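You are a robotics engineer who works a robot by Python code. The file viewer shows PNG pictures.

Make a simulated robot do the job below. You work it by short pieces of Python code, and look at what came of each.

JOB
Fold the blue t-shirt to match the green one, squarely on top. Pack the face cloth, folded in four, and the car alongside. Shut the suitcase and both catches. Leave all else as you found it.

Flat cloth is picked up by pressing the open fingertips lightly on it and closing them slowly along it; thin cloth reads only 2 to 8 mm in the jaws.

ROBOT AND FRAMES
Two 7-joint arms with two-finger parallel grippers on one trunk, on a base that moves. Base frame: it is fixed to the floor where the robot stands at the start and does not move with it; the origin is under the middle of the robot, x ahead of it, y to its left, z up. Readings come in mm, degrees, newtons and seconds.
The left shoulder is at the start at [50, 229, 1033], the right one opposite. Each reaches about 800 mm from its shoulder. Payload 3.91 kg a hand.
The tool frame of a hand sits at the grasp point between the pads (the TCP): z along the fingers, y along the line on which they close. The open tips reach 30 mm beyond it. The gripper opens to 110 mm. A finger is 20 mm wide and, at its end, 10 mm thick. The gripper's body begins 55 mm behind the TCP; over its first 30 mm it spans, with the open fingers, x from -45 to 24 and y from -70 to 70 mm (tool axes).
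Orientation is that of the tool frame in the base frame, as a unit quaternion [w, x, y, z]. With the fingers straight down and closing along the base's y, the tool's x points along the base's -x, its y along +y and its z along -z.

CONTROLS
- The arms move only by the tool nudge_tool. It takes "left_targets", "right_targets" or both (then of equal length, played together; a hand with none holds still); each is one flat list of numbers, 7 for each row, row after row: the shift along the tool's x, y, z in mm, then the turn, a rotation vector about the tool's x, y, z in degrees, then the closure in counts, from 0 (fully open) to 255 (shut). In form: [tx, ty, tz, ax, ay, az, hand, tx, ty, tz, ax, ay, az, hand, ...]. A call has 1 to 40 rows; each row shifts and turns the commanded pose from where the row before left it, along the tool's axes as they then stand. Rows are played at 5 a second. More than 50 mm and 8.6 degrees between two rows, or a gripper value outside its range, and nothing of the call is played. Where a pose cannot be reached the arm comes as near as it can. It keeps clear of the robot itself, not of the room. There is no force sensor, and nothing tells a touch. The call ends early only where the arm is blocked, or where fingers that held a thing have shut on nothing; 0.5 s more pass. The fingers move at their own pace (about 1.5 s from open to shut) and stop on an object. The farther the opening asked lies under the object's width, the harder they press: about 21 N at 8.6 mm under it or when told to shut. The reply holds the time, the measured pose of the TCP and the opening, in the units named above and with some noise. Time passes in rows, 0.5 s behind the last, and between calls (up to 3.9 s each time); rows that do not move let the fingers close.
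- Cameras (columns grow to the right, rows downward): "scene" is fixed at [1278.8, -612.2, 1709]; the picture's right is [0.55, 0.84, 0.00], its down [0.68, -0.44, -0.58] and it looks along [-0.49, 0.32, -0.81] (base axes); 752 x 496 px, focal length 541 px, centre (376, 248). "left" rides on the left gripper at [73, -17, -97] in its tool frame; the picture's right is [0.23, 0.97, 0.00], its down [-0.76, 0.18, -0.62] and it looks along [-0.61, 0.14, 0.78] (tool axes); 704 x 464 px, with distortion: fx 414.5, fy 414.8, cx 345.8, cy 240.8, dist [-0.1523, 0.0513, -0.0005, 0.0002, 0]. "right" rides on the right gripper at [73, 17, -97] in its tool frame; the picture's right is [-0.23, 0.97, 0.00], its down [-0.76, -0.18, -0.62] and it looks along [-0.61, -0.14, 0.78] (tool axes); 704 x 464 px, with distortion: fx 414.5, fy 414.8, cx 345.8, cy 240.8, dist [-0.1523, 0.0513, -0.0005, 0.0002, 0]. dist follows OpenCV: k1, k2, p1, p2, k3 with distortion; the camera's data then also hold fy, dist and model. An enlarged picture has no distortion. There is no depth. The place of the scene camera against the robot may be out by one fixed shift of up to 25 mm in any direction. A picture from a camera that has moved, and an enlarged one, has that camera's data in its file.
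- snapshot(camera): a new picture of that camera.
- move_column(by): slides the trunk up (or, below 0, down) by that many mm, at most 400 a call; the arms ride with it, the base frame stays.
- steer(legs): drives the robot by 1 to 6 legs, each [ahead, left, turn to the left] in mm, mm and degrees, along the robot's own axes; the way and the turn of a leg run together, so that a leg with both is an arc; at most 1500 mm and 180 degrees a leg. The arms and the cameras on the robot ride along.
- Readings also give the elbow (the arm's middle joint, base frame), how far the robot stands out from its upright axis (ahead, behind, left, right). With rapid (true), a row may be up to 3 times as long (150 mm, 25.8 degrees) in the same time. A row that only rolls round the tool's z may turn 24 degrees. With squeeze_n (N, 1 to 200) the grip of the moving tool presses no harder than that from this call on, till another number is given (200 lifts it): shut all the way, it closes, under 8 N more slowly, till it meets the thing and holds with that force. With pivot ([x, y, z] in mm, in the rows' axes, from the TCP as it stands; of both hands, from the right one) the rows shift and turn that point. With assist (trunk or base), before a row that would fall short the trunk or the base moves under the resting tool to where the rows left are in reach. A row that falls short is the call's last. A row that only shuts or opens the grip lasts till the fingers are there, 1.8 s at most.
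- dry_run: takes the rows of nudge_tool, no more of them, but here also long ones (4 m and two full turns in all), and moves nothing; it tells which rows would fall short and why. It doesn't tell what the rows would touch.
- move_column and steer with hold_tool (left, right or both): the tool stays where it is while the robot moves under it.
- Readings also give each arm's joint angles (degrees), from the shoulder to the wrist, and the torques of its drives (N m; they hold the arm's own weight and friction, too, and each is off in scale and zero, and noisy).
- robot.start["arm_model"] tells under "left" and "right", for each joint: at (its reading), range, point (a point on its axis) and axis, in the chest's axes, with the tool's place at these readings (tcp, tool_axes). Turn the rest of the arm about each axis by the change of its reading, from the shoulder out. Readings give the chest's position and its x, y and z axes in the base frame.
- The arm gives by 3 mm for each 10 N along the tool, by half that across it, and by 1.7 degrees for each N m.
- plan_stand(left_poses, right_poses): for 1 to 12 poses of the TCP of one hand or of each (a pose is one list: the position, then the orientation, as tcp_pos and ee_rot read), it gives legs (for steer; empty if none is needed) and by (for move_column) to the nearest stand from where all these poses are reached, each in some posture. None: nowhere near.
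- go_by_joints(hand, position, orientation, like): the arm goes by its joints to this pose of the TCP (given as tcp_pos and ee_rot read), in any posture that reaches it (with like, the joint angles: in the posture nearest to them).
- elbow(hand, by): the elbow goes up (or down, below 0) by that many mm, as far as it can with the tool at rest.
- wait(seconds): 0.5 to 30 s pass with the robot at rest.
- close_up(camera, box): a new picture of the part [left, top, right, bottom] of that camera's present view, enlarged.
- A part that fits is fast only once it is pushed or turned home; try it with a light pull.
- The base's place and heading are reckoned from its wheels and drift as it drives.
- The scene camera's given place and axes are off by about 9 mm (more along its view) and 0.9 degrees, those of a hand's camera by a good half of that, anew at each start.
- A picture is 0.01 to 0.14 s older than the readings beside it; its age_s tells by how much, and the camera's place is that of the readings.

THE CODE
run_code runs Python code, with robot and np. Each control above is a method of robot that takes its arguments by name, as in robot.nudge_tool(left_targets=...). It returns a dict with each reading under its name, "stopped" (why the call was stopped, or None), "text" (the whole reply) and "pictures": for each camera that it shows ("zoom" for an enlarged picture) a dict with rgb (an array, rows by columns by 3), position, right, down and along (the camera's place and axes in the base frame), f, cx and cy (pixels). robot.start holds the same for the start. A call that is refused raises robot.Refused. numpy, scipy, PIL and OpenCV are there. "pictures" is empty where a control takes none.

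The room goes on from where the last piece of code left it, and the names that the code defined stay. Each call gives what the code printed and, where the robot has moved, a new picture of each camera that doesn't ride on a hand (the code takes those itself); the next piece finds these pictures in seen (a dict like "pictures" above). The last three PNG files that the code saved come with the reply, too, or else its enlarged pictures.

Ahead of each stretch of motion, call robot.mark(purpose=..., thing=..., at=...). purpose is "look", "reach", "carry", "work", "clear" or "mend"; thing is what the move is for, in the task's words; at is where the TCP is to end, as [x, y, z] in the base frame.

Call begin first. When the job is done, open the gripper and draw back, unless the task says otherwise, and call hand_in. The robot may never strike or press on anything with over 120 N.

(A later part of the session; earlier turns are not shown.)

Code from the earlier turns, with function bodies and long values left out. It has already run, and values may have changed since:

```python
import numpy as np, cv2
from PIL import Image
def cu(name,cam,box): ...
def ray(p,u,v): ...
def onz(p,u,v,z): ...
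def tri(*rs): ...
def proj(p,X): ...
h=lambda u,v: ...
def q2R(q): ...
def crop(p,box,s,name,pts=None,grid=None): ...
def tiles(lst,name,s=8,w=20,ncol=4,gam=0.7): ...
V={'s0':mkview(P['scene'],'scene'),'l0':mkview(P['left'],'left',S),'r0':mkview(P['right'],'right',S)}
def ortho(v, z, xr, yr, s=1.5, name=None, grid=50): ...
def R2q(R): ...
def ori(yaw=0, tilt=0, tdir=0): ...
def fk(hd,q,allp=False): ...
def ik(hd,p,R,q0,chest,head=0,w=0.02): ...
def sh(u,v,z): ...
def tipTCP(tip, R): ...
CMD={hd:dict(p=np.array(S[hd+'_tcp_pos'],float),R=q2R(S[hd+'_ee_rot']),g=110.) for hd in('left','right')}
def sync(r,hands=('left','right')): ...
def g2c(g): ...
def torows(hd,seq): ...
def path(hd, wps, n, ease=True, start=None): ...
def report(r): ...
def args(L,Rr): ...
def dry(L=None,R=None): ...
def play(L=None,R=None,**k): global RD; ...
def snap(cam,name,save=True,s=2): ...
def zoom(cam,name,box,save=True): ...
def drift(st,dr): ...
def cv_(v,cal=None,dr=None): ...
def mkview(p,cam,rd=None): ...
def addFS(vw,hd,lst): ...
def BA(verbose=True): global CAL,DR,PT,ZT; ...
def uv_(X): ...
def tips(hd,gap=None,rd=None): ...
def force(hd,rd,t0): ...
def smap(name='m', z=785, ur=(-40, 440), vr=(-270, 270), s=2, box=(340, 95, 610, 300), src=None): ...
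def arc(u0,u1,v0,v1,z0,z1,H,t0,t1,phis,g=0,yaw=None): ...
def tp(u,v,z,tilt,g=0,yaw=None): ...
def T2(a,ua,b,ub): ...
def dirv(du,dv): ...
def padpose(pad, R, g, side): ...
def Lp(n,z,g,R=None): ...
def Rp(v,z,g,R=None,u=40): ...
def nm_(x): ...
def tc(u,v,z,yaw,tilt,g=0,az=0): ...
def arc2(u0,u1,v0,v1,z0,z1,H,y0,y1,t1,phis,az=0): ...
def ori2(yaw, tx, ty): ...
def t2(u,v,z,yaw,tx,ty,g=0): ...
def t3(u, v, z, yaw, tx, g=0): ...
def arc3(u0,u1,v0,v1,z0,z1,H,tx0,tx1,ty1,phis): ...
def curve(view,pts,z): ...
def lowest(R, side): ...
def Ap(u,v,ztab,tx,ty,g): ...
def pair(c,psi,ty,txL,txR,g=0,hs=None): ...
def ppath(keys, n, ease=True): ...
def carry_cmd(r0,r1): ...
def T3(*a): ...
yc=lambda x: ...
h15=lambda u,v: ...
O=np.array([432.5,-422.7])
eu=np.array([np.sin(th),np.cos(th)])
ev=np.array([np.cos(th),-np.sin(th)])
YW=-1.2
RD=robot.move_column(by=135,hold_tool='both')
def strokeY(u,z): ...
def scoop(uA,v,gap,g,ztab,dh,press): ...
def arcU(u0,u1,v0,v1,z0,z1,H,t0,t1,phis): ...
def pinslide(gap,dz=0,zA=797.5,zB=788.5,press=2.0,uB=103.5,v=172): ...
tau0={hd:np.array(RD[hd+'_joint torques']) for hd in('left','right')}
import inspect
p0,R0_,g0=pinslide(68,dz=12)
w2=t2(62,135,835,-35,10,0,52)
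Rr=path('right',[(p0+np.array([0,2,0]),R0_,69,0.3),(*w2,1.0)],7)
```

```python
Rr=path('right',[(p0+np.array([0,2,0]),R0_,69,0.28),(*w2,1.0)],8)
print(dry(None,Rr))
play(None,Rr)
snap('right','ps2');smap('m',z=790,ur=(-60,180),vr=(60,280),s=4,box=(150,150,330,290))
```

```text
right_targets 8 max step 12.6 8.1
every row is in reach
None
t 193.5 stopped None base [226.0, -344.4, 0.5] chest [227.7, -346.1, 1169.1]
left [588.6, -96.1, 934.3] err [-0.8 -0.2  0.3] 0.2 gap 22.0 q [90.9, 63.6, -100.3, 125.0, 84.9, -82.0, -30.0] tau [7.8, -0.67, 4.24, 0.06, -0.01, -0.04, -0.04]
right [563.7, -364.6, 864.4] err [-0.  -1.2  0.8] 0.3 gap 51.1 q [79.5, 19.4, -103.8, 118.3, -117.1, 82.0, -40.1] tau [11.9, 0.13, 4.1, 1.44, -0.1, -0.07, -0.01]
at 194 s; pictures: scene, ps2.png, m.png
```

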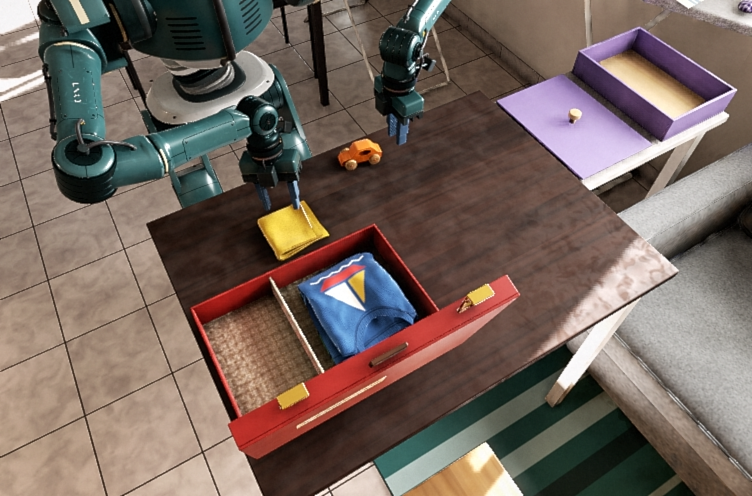

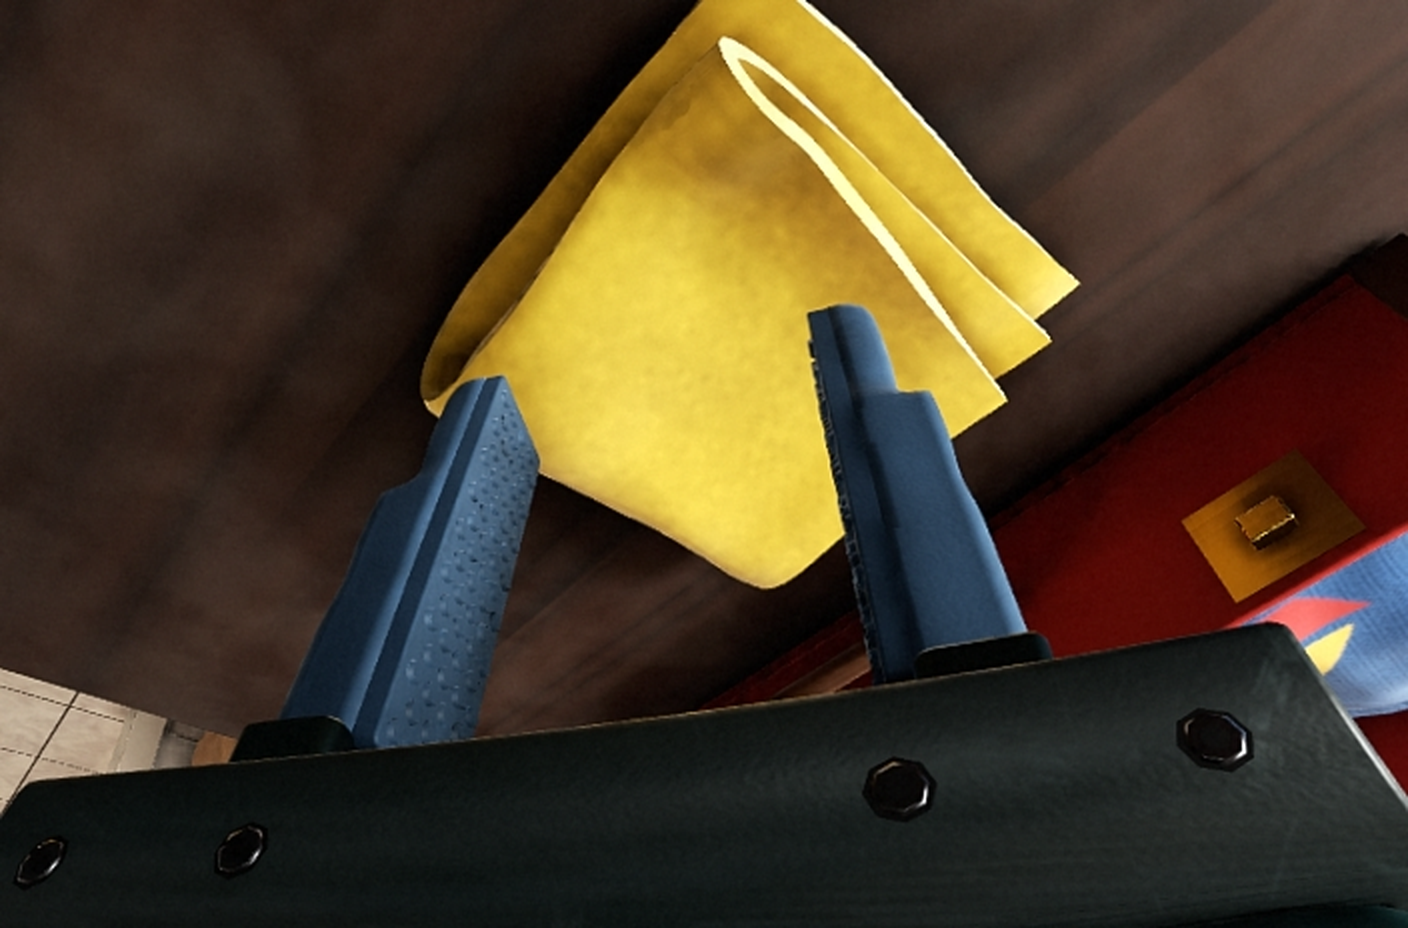

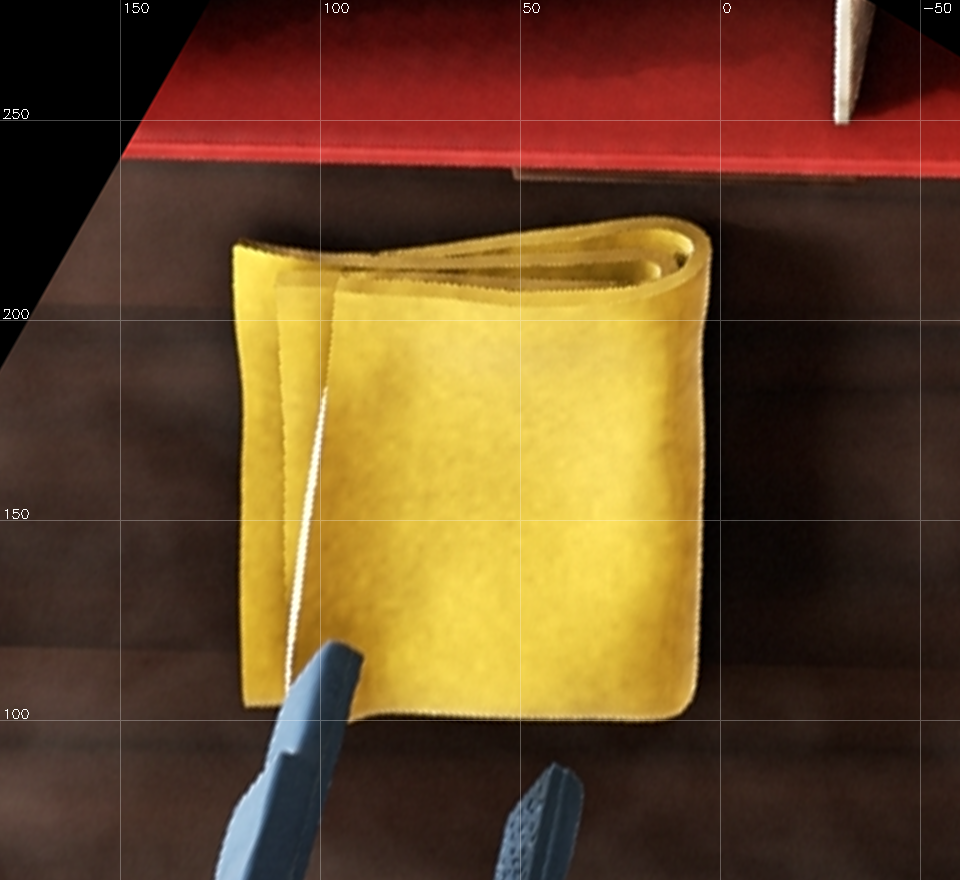

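```python
w=cv_(V['ps2'])
for p,z in (((700,0),786),((620,90),786),((560,160),786),((450,310),788),((722,38),798),((640,125),799),((560,240),802),((470,360),806),((1080,285),785),((1052,340),788),((1007,400),791),((765,587),803)):
    P=onz(w,*h(*p),z);print(p,z,P,uv_(P))
zoom('scene','sc_r',(170,250,360,440))
ortho(V['sc_r'],786,(680,1020),(-680,-420),s=3,name='o1.png')
print(YW,O,eu,ev)
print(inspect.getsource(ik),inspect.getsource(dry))
```

```text
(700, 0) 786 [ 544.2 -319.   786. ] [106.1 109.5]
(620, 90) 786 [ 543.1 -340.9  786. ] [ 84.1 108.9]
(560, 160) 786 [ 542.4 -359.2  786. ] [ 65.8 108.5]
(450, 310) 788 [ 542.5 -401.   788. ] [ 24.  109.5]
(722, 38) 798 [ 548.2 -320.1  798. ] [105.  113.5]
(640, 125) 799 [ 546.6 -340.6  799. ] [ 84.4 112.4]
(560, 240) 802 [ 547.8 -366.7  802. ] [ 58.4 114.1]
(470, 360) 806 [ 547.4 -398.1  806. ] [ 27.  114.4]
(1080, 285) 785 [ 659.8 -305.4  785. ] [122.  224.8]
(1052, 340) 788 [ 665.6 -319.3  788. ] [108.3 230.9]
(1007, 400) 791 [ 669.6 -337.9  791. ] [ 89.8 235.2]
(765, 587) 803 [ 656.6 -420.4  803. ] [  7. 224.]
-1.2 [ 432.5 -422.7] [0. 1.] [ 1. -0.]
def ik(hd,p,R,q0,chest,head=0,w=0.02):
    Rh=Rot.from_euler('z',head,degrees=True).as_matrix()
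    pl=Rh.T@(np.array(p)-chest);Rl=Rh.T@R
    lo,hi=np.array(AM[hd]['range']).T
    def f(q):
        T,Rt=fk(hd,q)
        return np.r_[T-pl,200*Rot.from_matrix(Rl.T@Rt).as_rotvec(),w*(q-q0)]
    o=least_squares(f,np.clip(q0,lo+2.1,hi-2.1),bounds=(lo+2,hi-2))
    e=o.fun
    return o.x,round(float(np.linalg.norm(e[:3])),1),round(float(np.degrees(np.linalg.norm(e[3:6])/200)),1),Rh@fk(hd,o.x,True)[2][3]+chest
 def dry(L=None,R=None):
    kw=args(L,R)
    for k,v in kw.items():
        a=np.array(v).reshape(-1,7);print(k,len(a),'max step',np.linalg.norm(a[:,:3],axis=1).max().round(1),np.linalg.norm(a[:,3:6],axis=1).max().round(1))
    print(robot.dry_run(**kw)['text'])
at 194 s; pictures: sc_r.png, o1.png
```

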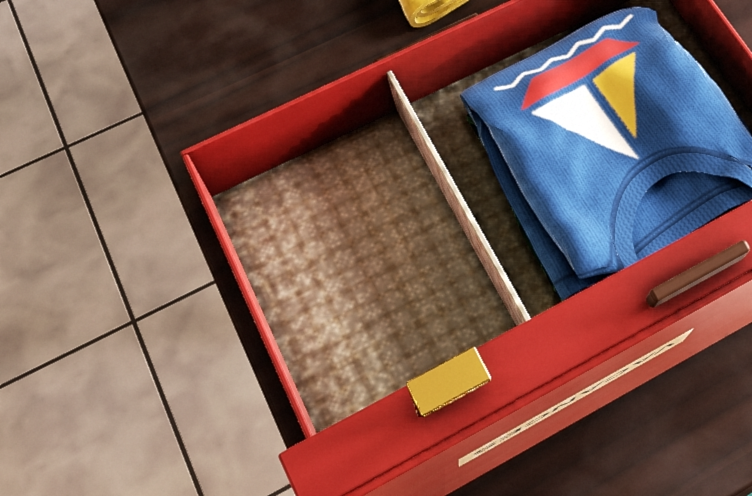

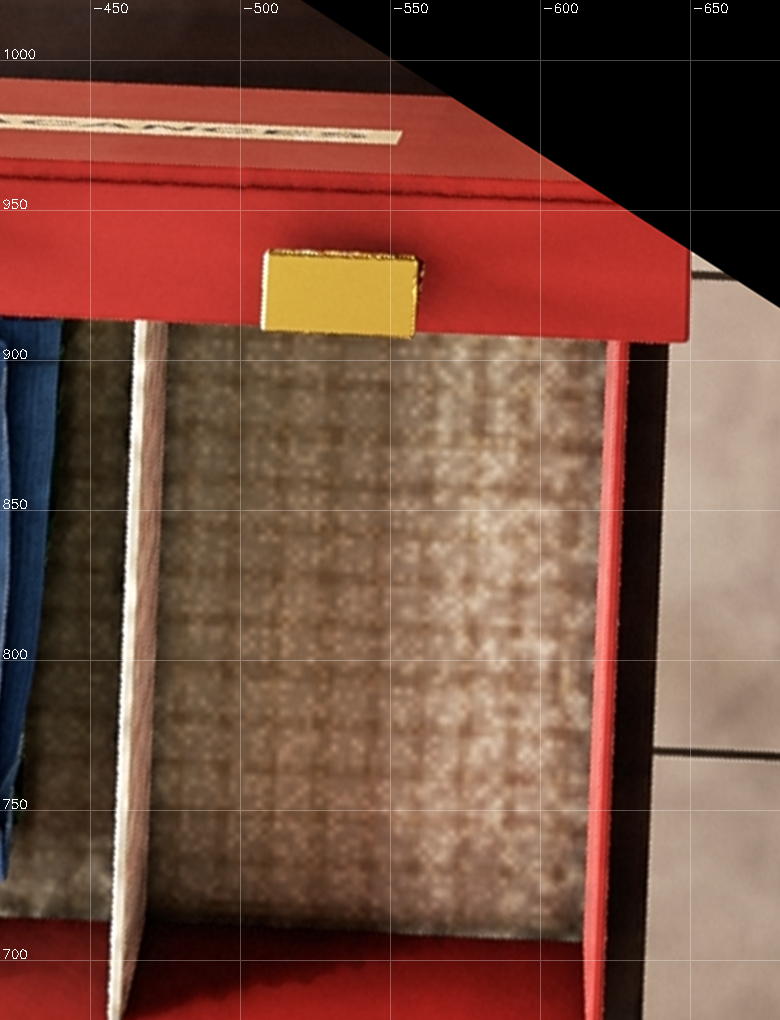

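```python
def scv(vB,gap,g=None,dh=13.0,press=1.0,u=63,dz=0,tmax=38):
    # upper pad's tip edge at v=vB, lower finger on the table
    t=min(tmax,np.degrees(np.arcsin(min(.9,dh/gap))));R=ori2(-90,t,0)
    vA=vB-gap*np.cos(np.radians(t))
    return padpose(sh(u,vA,783-lowest(R,-1)-press+dz),R,gap,-1)[:2]+(gap if g is None else g,)
q=np.array(RD['right_joint angles']);ch=np.array(RD['chest position'])
for gp in (38,30,24,19,14,11):
    p,R,g=scv(137,gp);o=ik('right',p,R,q,ch,0.5);q=o[0];print(gp,p,o, uv_(p+R@np.array([0,-gp/2,29])),(p+R@np.array([0,gp/2,29])))
SY=-2.8
def sp(x,y,z,tilt,g=0,yaw=-90):
    R=ori(SY+yaw,tilt,SY);return (np.array([x,y,z])-R@np.array([0,0,29.]),R,g)
for a in ((590,-370,960,35),(750,-500,990,35),(900,-547,960,35),(930,-548,900,35),(900,-547,840,35),(865,-545,797,30)):
    p,R,g=sp(*a);o=ik('right',p,R,q,ch,0.5);q=o[0];print(a,o)
print(RD['trunk travel left (down, up)'])
```

```text
38 [ 543.  -362.   817.3] (array([  60.3,   18.9, -100.2,  120.1, -143.4,   93.5,   15.8]), 0.0, 0.0, array([ 539. , -654.3, 1017.7])) [ 63.  101.3] [ 570.8 -362.6  796.5]
30 [ 544.7 -362.   816.6] (array([  60.1,   18. , -103.2,  121.1, -150.1,   95.4,   18.6]), 0.0, 0.0, array([ 539. , -649.8, 1015.5])) [ 63. 110.] [ 570.8 -362.6  797. ]
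24 [ 545.  -362.   815.7] (array([  59.7,   16.6, -107.2,  121.8, -158.5,   98.3,   22. ]), 0.0, 0.0, array([ 538.6, -642.4, 1011.4])) [ 63.  116.8] [ 570.8 -362.6  797.8]
19 [ 545.5 -362.1  814.2] (array([  62.8,   14. , -113.4,  121.6, -162. ,   99.5,   27.9]), 0.0, 0.0, array([ 548. , -629.3, 1022.4])) [ 63. 122.] [ 570.8 -362.6  797.2]
14 [ 547.4 -362.1  812.7] (array([  62.9,   14. , -113.5,  121.2, -162. ,   99. ,   27.9]), 0.0, 0.0, array([ 548.2, -629.7, 1022.9])) [ 63. 126.] [ 570.8 -362.6  794.1]
11 [ 548.6 -362.1  811.7] (array([  62.9,   14.1, -113.6,  121. , -162. ,   98.7,   27.8]), 0.0, 0.0, array([ 548.3, -629.9, 1023.2])) [ 63.  128.3] [ 570.8 -362.6  792.3]
(590, -370, 960, 35) (array([  77.7,   16.5,  -87.6,  132.6, -132.4,  111.9,   20. ]), 0.0, 0.0, array([ 576.4, -641. , 1105.5]))
(750, -500, 990, 35) (array([  81.8,   43.8,  -80.4,  116.7, -127.3,   86.8,  -15.4]), 0.0, 0.0, array([ 516.8, -772.9, 1138.7]))
(900, -547, 960, 35) (array([  80.6,   34.8,  -80.5,   78.8, -124.8,   68.9,  -39.2]), 0.0, 0.0, array([ 543.7, -733.3, 1129.2]))
(930, -548, 900, 35) (array([  76.1,   29.1,  -82.1,   66. , -126.5,   60.2,  -42.7]), 0.0, 0.0, array([ 553.7, -705.8, 1104.3]))
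(900, -547, 840, 35) (array([  69.8,   31.8,  -84.2,   71.6, -133.1,   56.5,  -35.5]), 0.0, 0.0, array([ 538.9, -718.6, 1076.5]))
(865, -545, 797, 30) (array([  66.4,   32.8,  -85.5,   74.1, -132.2,   57.3,  -34.1]), 0.0, 0.0, array([ 530.2, -723.8, 1061.8]))
[-389.0, 114.0]
at 194 s; pictures: none, as the robot has not moved
```

```python
a=scv(137,38,dh=13.5,press=0.8)
b=scv(135,40,dh=14,dz=14)
Rr=path('right',[(*b,0.82),(*a,1.0)],13)
cl=[scv(137,g,tmax=34) for g in (33,28,24,20,17,14)]
dry(None,Rr+cl)
robot.mark(purpose='reach',thing='face cloth',at=[float(x) for x in a[0]])
for r_ in Rr:
    T=np.array([[9.5,-r_[2]/2,29.2],[-9.5,-r_[2]/2,29.2],[9.5,r_[2]/2,29.2],[-9.5,r_[2]/2,29.2]])@r_[1].T+r_[0]
    print(uv_(T[:2].mean(0)),T[:2,2].min().round(1),uv_(T[2:].mean(0)),T[2:,2].min().round(1))
```

```text
right_targets 19 max step 5.2 6.6
every row is in reach
[ 42.1 116.6] 830.0 [ 82.4 147.8] 836.1
[ 43.9 112.5] 828.7 [ 81.1 145.7] 835.8
[ 46.1 108.2] 826.7 [ 79.5 143.5] 834.9
[ 48.6 104.2] 823.9 [ 77.6 141.4] 833.3
[ 51.2 100.9] 820.3 [ 75.4 139.5] 830.9
[53.9 98.4] 816.1 [ 72.9 138. ] 827.7
[56.6 96.9] 811.4 [ 70.3 136.8] 824.0
[59.  96.4] 806.6 [ 67.8 135.9] 819.8
[61.2 96.7] 801.9 [ 65.3 135.4] 815.6
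[62.9 97.6] 797.6 [ 63.1 135.1] 811.6
[63.  98.6] 792.8 [ 63.  135.3] 806.6
[ 63.  100.1] 787.7 [ 63.  136.2] 801.4
[ 63.  101.5] 783.6 [ 63.  137.1] 797.1
at 194 s; pictures: scene
```

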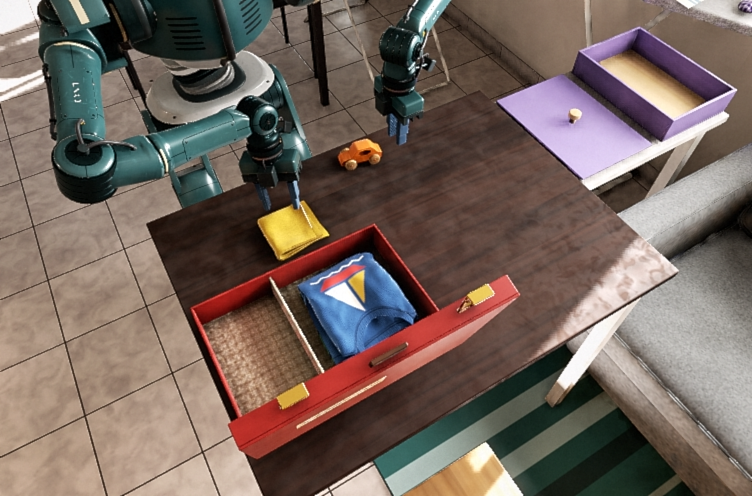

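```python
Rr=path('right',[(*b,0.8),(*a,1.0)],11)
play(None,Rr)
print([ (uv_(t),t[2].round(1)) for t in tips('right')],force('right',RD,tau0['right']))
snap('right','g0');zoom('scene','g0s',(240,170,350,270))
```

```text
t 196.0 stopped None base [226.0, -344.5, 0.5] chest [227.2, -346.3, 1168.4]
left [588.5, -96.2, 934.6] err [-0.9 -0.3  0.6] 0.2 gap 22.0 q [91.0, 63.6, -100.3, 125.0, 85.0, -82.1, -30.0] tau [7.32, -0.73, 4.1, 0.09, -0.08, 0.01, -0.02]
right [542.0, -363.2, 820.2] err [-0.7 -1.2  2.5] 0.5 gap 38.2 q [64.6, 18.5, -103.9, 121.1, -141.5, 91.4, 19.2] tau [9.14, 0.11, 3.21, 2.0, -0.38, -0.41, 0.01]
[(array([ 71.4, 100.5]), np.float64(786.2)), (array([ 52.4, 100.6]), np.float64(786.1)), (array([ 71.5, 136.3]), np.float64(799.6)), (array([ 52.5, 136.4]), np.float64(799.5))] [4.5 0.  4.7]
at 196 s; pictures: scene, g0.png, g0s.png
```

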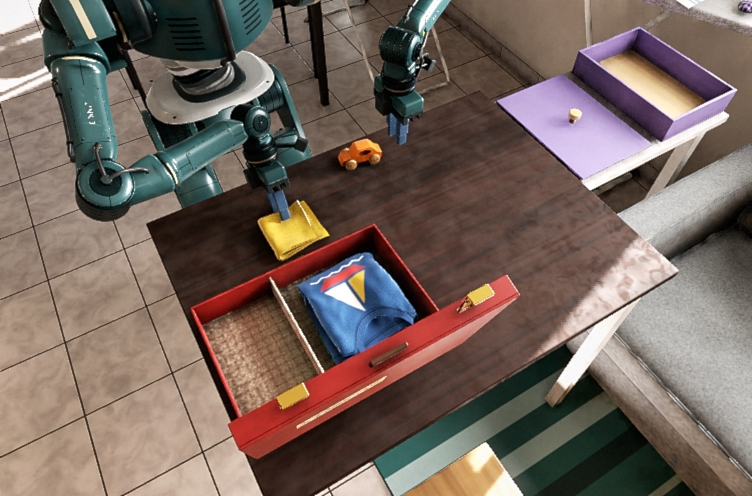

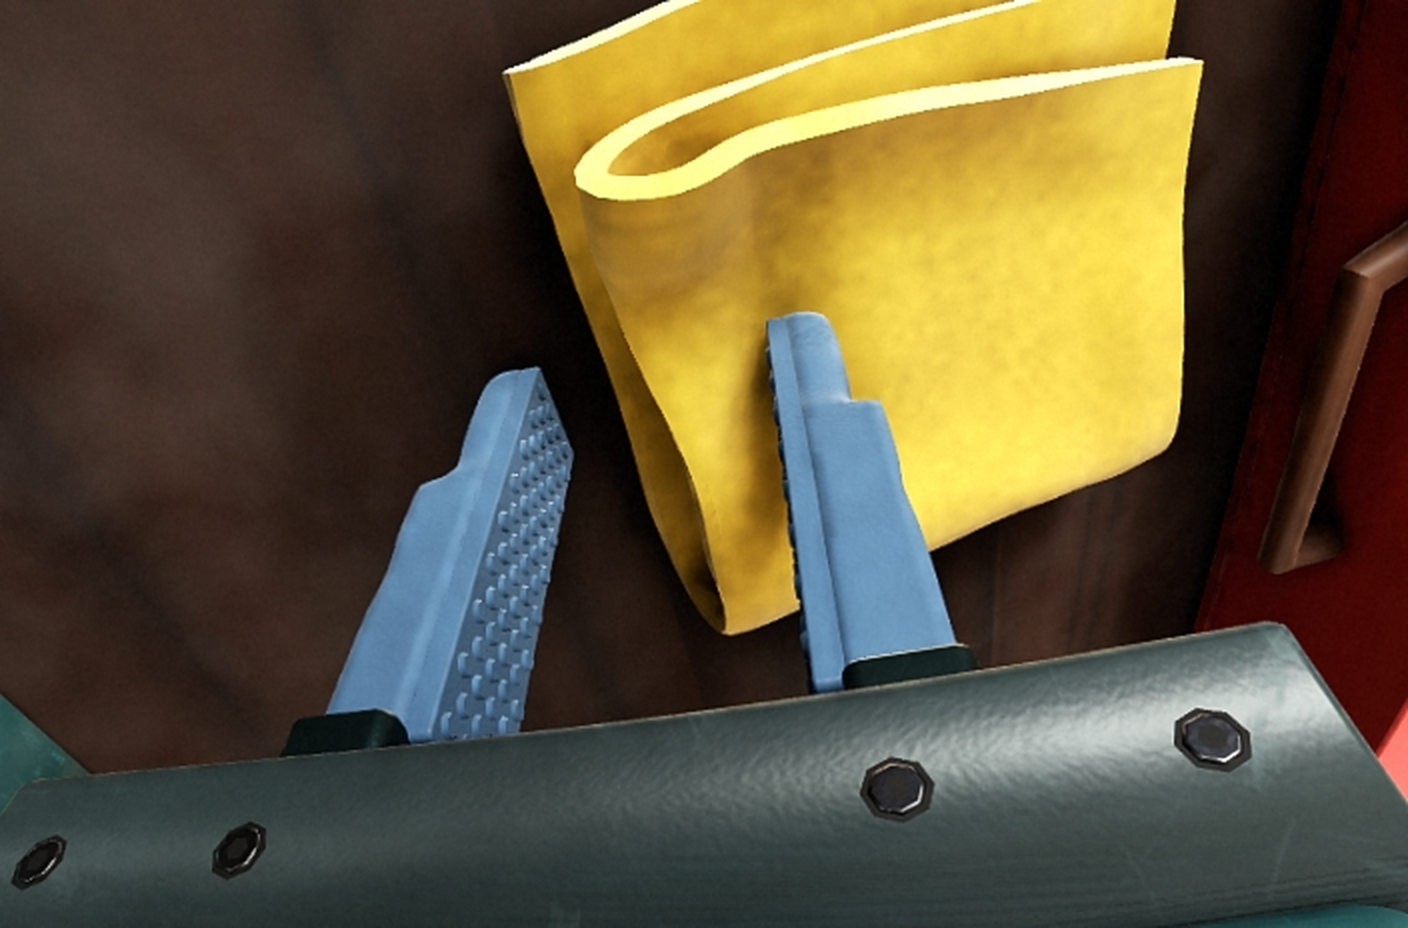

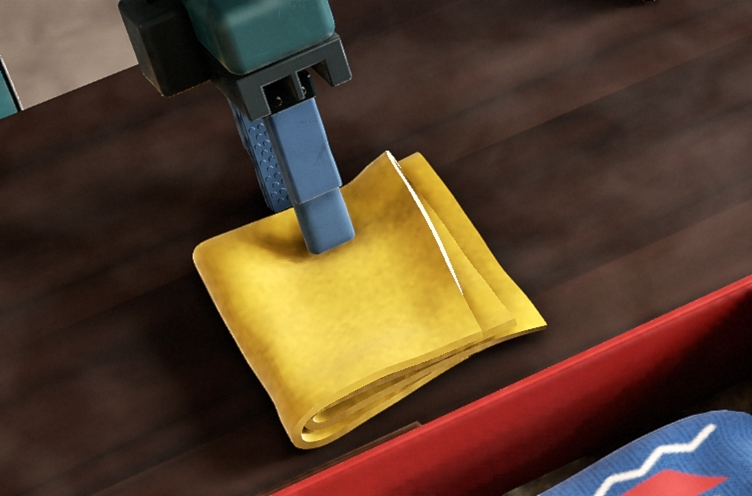

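```python
cl=[scv(138,g,dh=14.3,press=0.6,tmax=38) for g in (35,31,28,25,22,19)]
dry(None,cl)
robot.mark(purpose='reach',thing='face cloth',at=[float(x) for x in cl[-1][0]])
play(None,cl)
print([ (uv_(t),t[2].round(1)) for t in tips('right')],force('right',RD,tau0['right']))
snap('right','g1');zoom('scene','g1s',(240,170,350,270))
```

```text
right_targets 6 max step 1.5 4.2
every row is in reach
t 197.6 stopped None base [226.0, -344.4, 0.5] chest [226.8, -346.1, 1168.5]
left [588.1, -96.1, 934.4] err [-1.3 -0.2  0.4] 0.2 gap 22.0 q [91.0, 63.6, -100.3, 125.0, 84.9, -82.1, -30.0] tau [8.11, -0.23, 4.32, 0.11, 0.03, -0.09, -0.02]
right [544.1, -363.7, 817.2] err [-2.4 -1.6  2.6] 0.4 gap 18.7 q [71.0, 10.6, -119.9, 122.5, -155.8, 96.4, 36.1] tau [10.54, 0.06, 2.53, 0.92, -0.67, 0.11, 0.14]
[(array([ 70.9, 120.8]), np.float64(788.4)), (array([ 51.9, 120.8]), np.float64(788.4)), (array([ 70.9, 135.6]), np.float64(799.8)), (array([ 51.9, 135.6]), np.float64(799.8))] [1.7 0.6 5.5]
at 198 s; pictures: scene, g1.png, g1s.png
```

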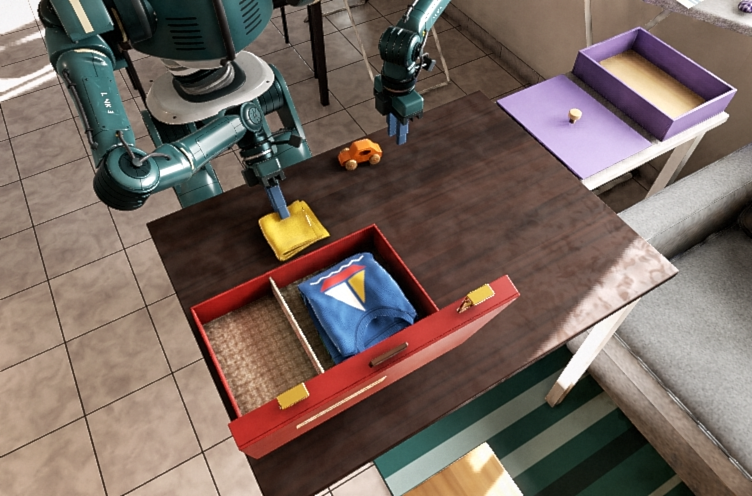

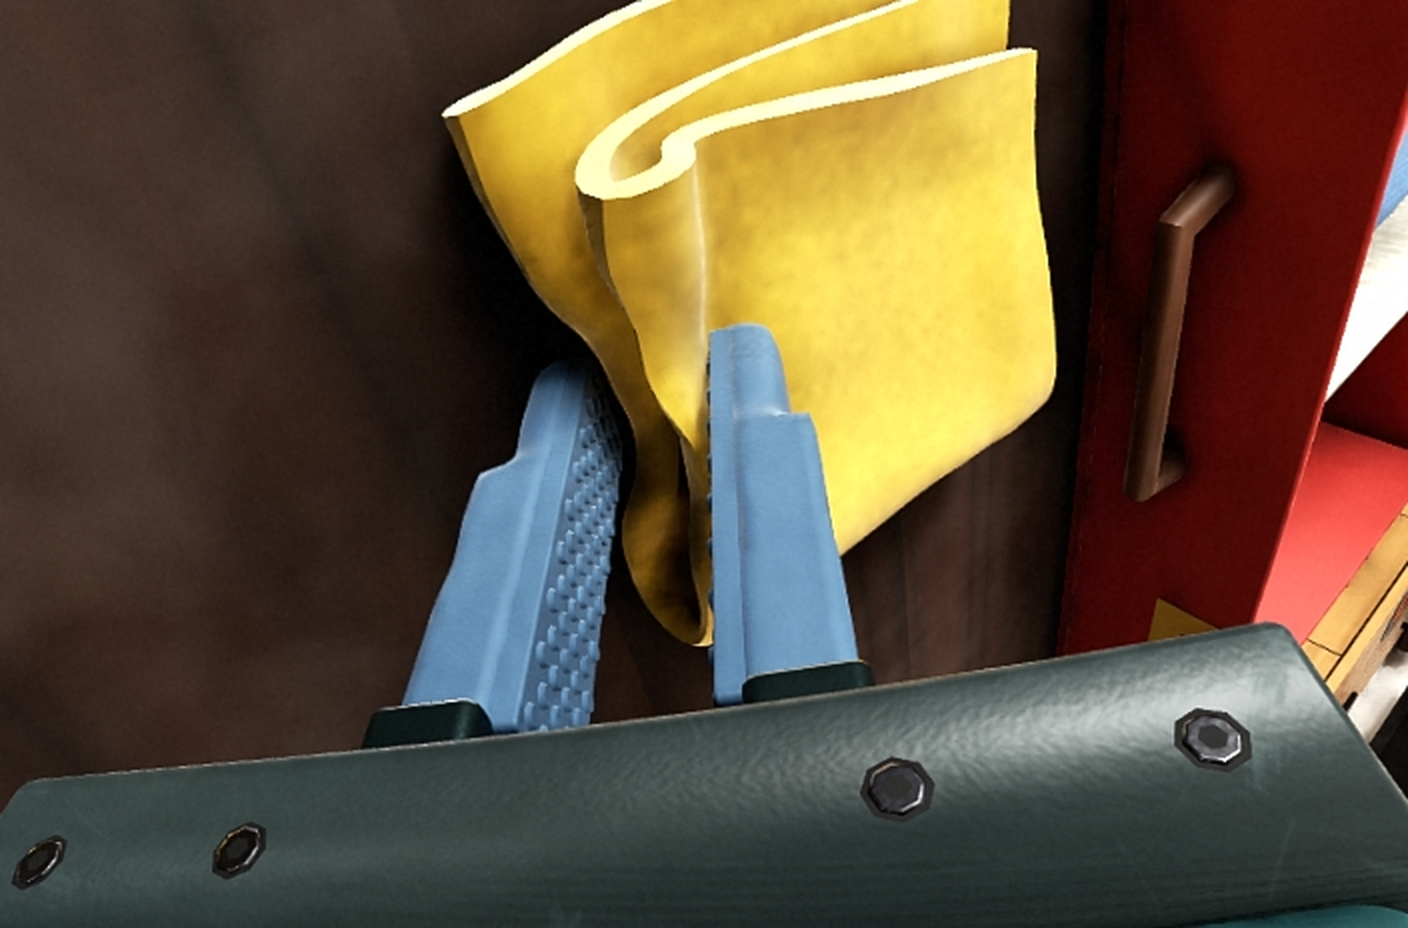

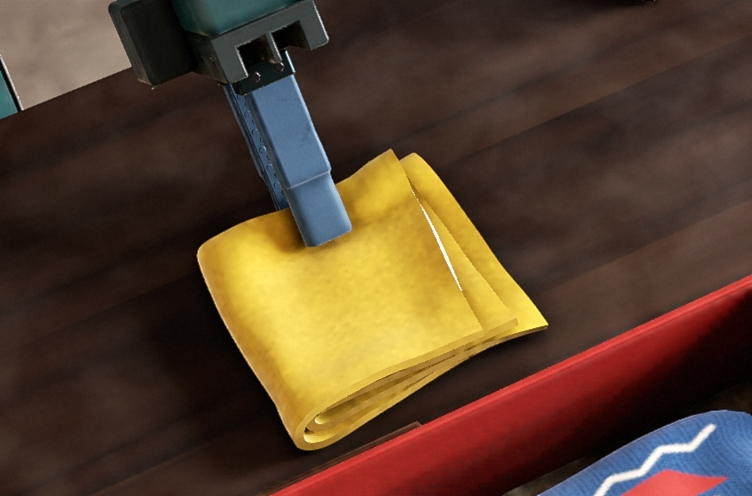

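```python
v=zoom('right','g1z',(230,130,420,300),save=False)
im=(np.clip(v['rgb']/255.,0,1)**0.55*255).astype(np.uint8)
w=cv_(v);Rm=q2R(RD['right_ee_rot']);t=np.array(RD['right_tcp_pos']);g=RD['right_finger_gap']
im=np.ascontiguousarray(im)
for s_ in(-1,1):
  for zz in (29.2,24,19,14,9):
    P=np.array([[9.5,s_*g/2,zz],[-9.5,s_*g/2,zz]])@Rm.T+t;uv=proj(w,P).astype(int)
    cv2.line(im,tuple(uv[0]),tuple(uv[1]),(255,0,0) if s_<0 else (0,255,0),1)
Image.fromarray(im).resize((im.shape[1]*2,im.shape[0]*2),Image.LANCZOS).save('g1z.png')
```

```text
at 198 s; pictures: g1z.png
```

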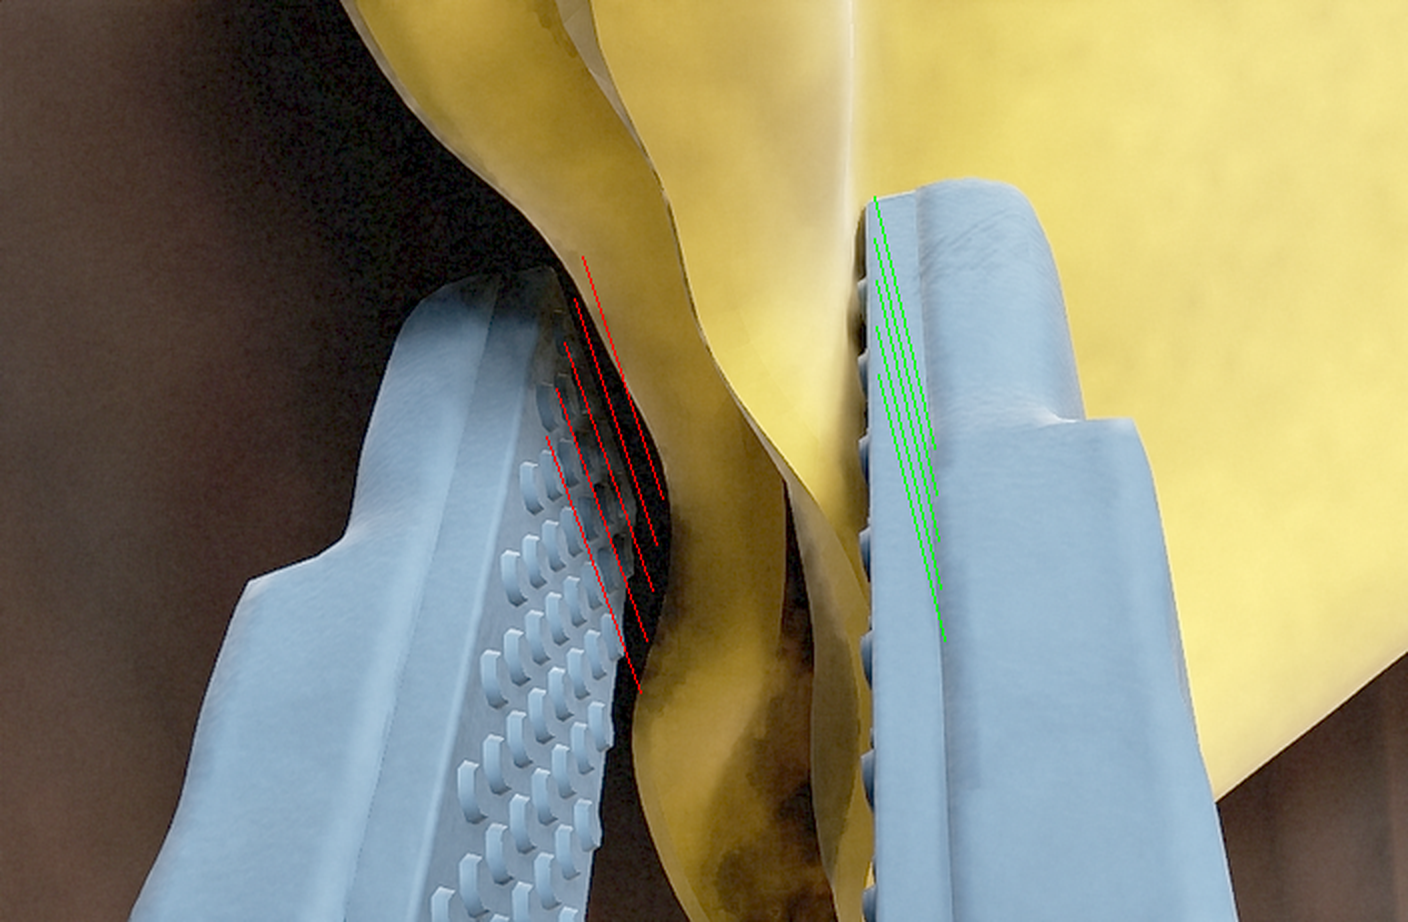

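```python
cl=[scv(138.5,16,dh=14.3,press=0.8,tmax=38),scv(139,14,g=13,dh=14.3,press=0.8,tmax=38),scv(139.5,13,g=9,dh=14.3,press=0.4,tmax=38),scv(139.5,13,g=0,dh=14.3,press=0.0,tmax=38)]
cl.append(cl[-1])
play(None,cl)
print([ (uv_(t),t[2].round(1)) for t in tips('right')],force('right',RD,tau0['right']))
snap('right','g2');zoom('scene','g2s',(240,170,350,270))
```

```text
t 198.8 stopped None base [226.0, -344.4, 0.5] chest [227.3, -346.2, 1168.5]
left [588.5, -96.1, 934.4] err [-0.9 -0.2  0.4] 0.2 gap 22.0 q [91.0, 63.6, -100.3, 125.0, 85.0, -82.1, -30.0] tau [7.65, -0.59, 4.26, 0.12, -0.01, -0.05, -0.02]
right [549.7, -363.6, 815.2] err [-0.6 -1.4  1.8] 0.5 gap 9.4 q [71.2, 10.8, -120.1, 121.8, -156.3, 95.5, 35.7] tau [9.83, -0.44, 2.7, 1.99, -0.48, -0.05, 0.17]
[(array([ 71.2, 130.2]), np.float64(789.3)), (array([ 52.2, 130.3]), np.float64(789.3)), (array([ 71.2, 137.6]), np.float64(795.1)), (array([ 52.2, 137.7]), np.float64(795.1))] [4.5 0.6 4. ]
at 199 s; pictures: scene, g2.png, g2s.png
```

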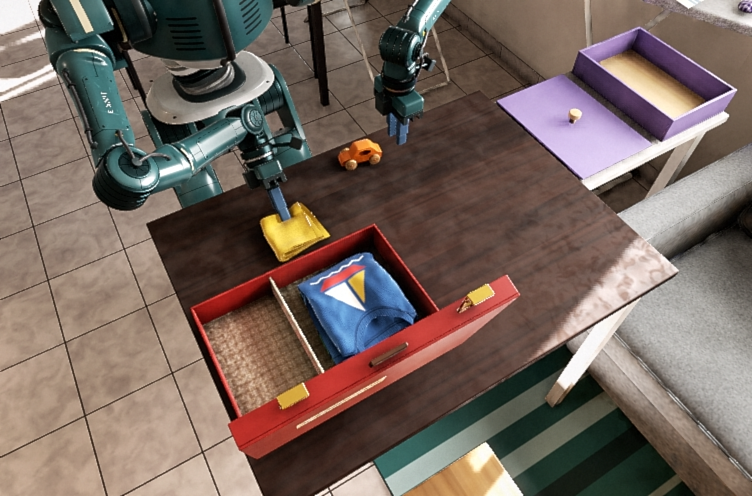

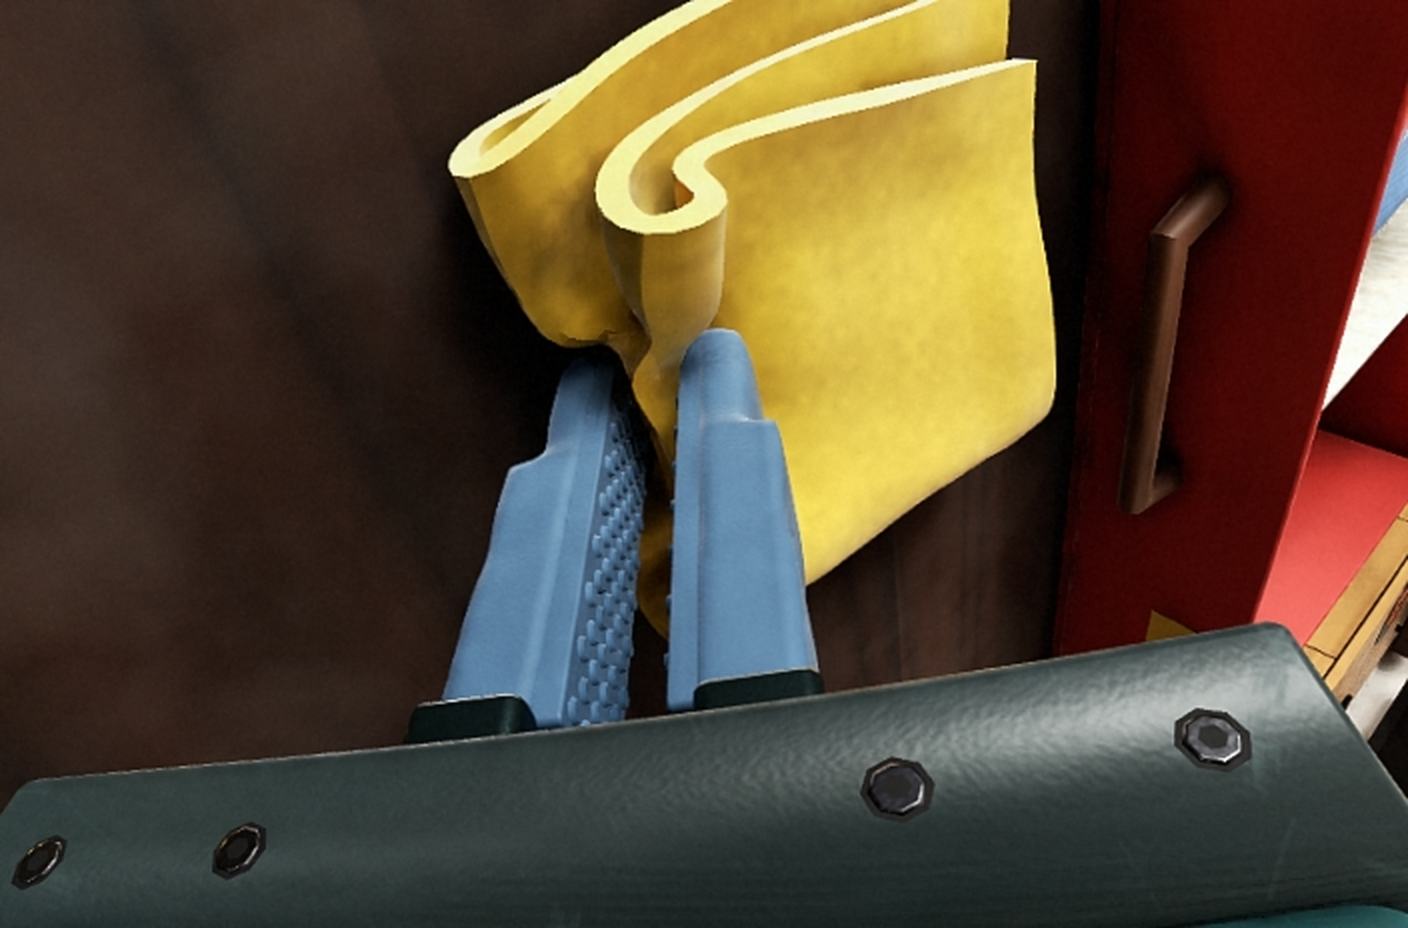

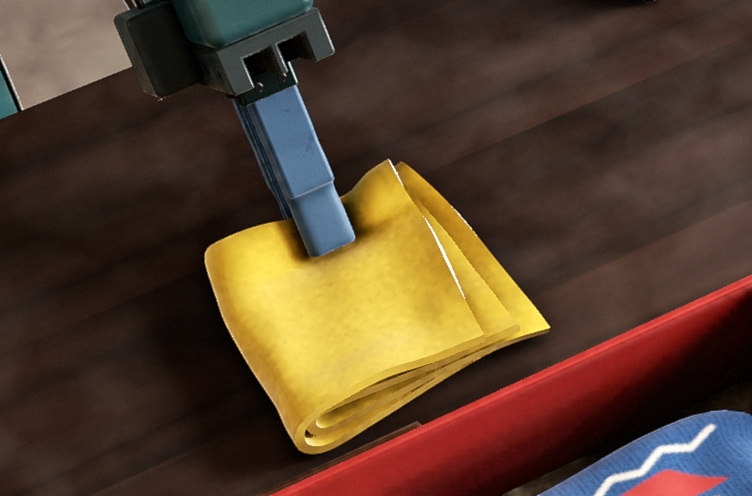

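```python
c=CMD['right']
p1=c['p']+np.array([6,0,30.])
robot.mark(purpose='carry',thing='face cloth',at=[float(x) for x in p1])
Rr=path('right',[(p1,ori2(-90,38,0),0)],4)
play(None,Rr)
snap('right','g3');zoom('scene','g3s',(240,160,350,260))
```

```text
t 200.0 stopped None base [226.0, -344.4, 0.5] chest [227.5, -346.1, 1168.6]
left [588.7, -96.1, 934.5] err [-0.7 -0.2  0.5] 0.2 gap 22.0 q [91.0, 63.6, -100.3, 125.0, 85.0, -82.1, -30.0] tau [7.33, -0.84, 4.07, 0.0, -0.11, 0.02, -0.03]
right [555.1, -363.5, 843.9] err [-1.2 -1.3  0.5] 0.4 gap 8.6 q [77.0, 10.5, -118.9, 125.0, -150.4, 95.5, 36.8] tau [11.25, -0.64, 3.53, 2.29, -0.68, 0.17, 0.17]
at 200 s; pictures: scene, g3.png, g3s.png
```

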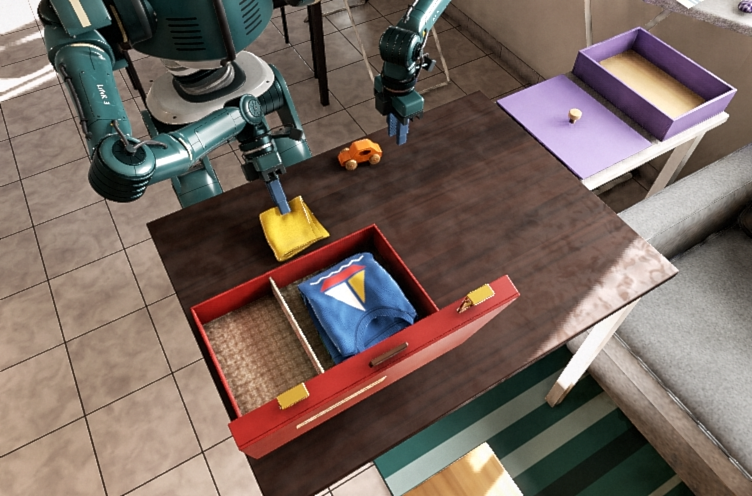

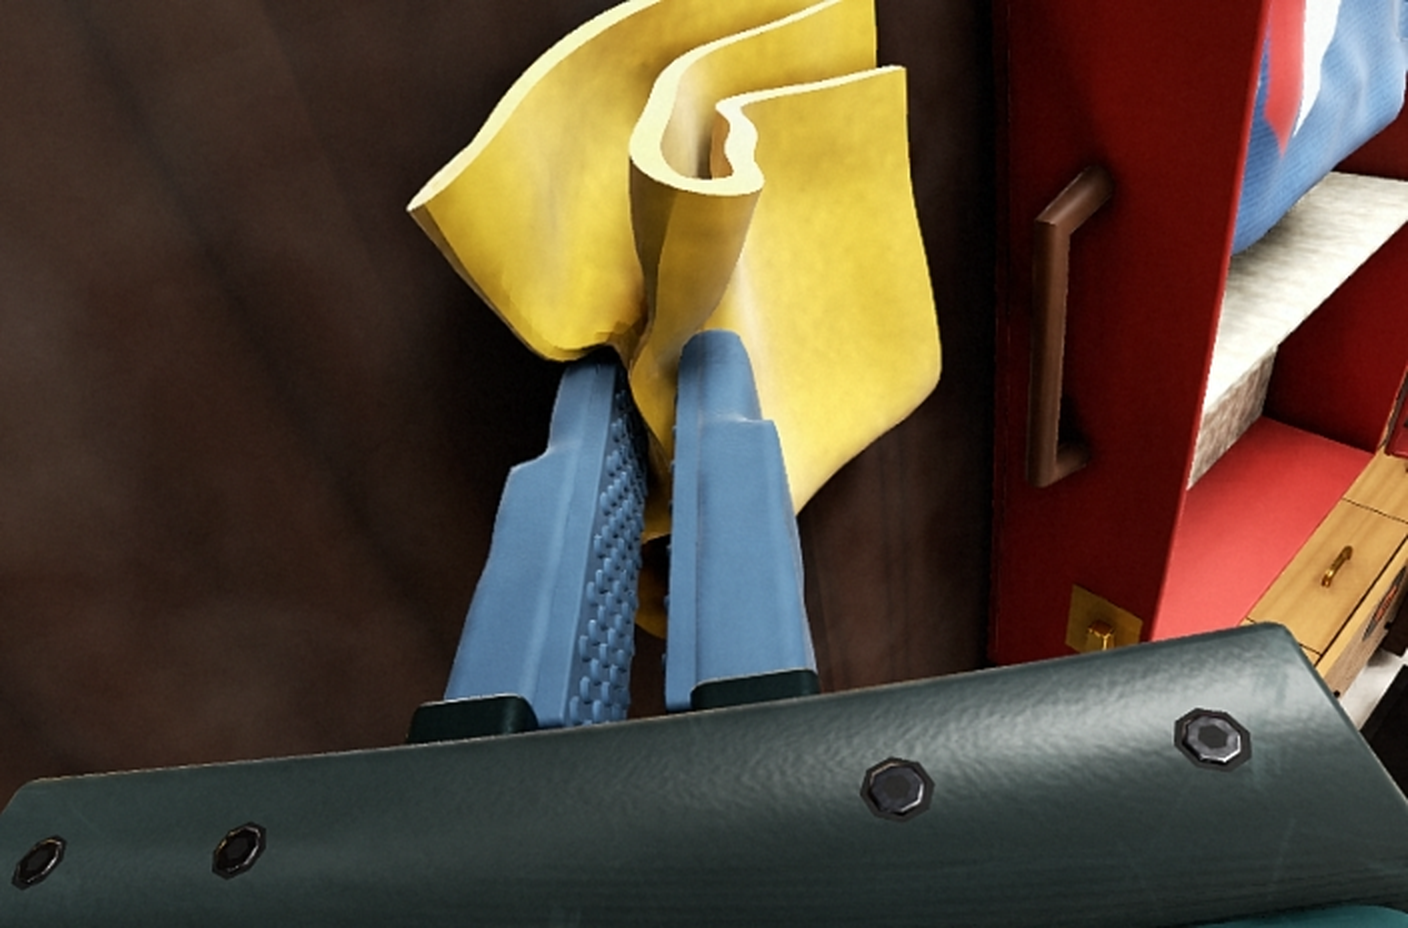

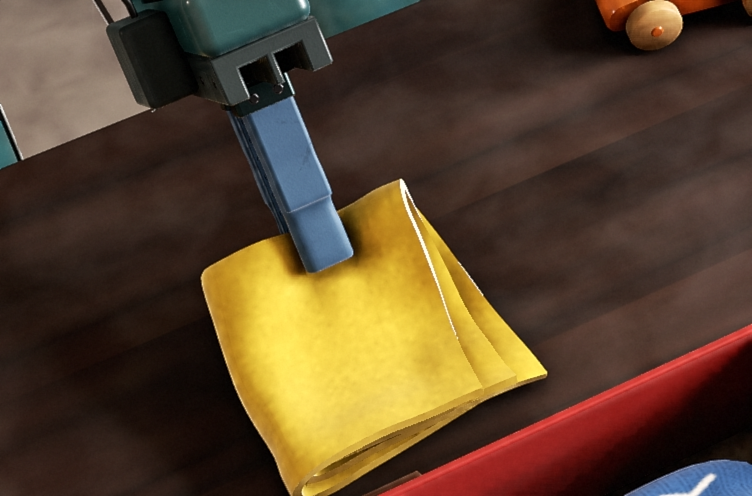

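```python
w1=t2(62,160,875,-90,36,0,0);w2=t2(56,185,930,-90,34,0,0);w3=t2(35,215,985,-90.5,33,0,0)
robot.mark(purpose='carry',thing='face cloth',at=[float(x) for x in w3[0]])
Rr=path('right',[w1,w2,w3],11)
dry(None,Rr)
play(None,Rr)
snap('right','g4');zoom('scene','g4s',(200,120,380,300))
```

```text
right_targets 11 max step 21.4 0.7
every row is in reach
t 202.6 stopped None base [226.0, -344.4, 0.5] chest [227.7, -346.1, 1169.3]
left [588.7, -96.1, 934.2] err [-0.7 -0.2  0.2] 0.2 gap 22.0 q [90.9, 63.6, -100.4, 125.0, 84.8, -82.0, -30.0] tau [7.75, -0.7, 4.26, 0.05, 0.0, -0.11, -0.01]
right [631.5, -393.3, 1009.8] err [-0.9 -1.4  0.5] 0.4 gap 8.6 q [96.4, 25.7, -96.0, 127.1, -119.7, 91.7, 14.4] tau [12.1, -0.04, 4.35, -0.41, -0.8, 0.08, 0.17]
at 203 s; pictures: scene, g4.png, g4s.png
```

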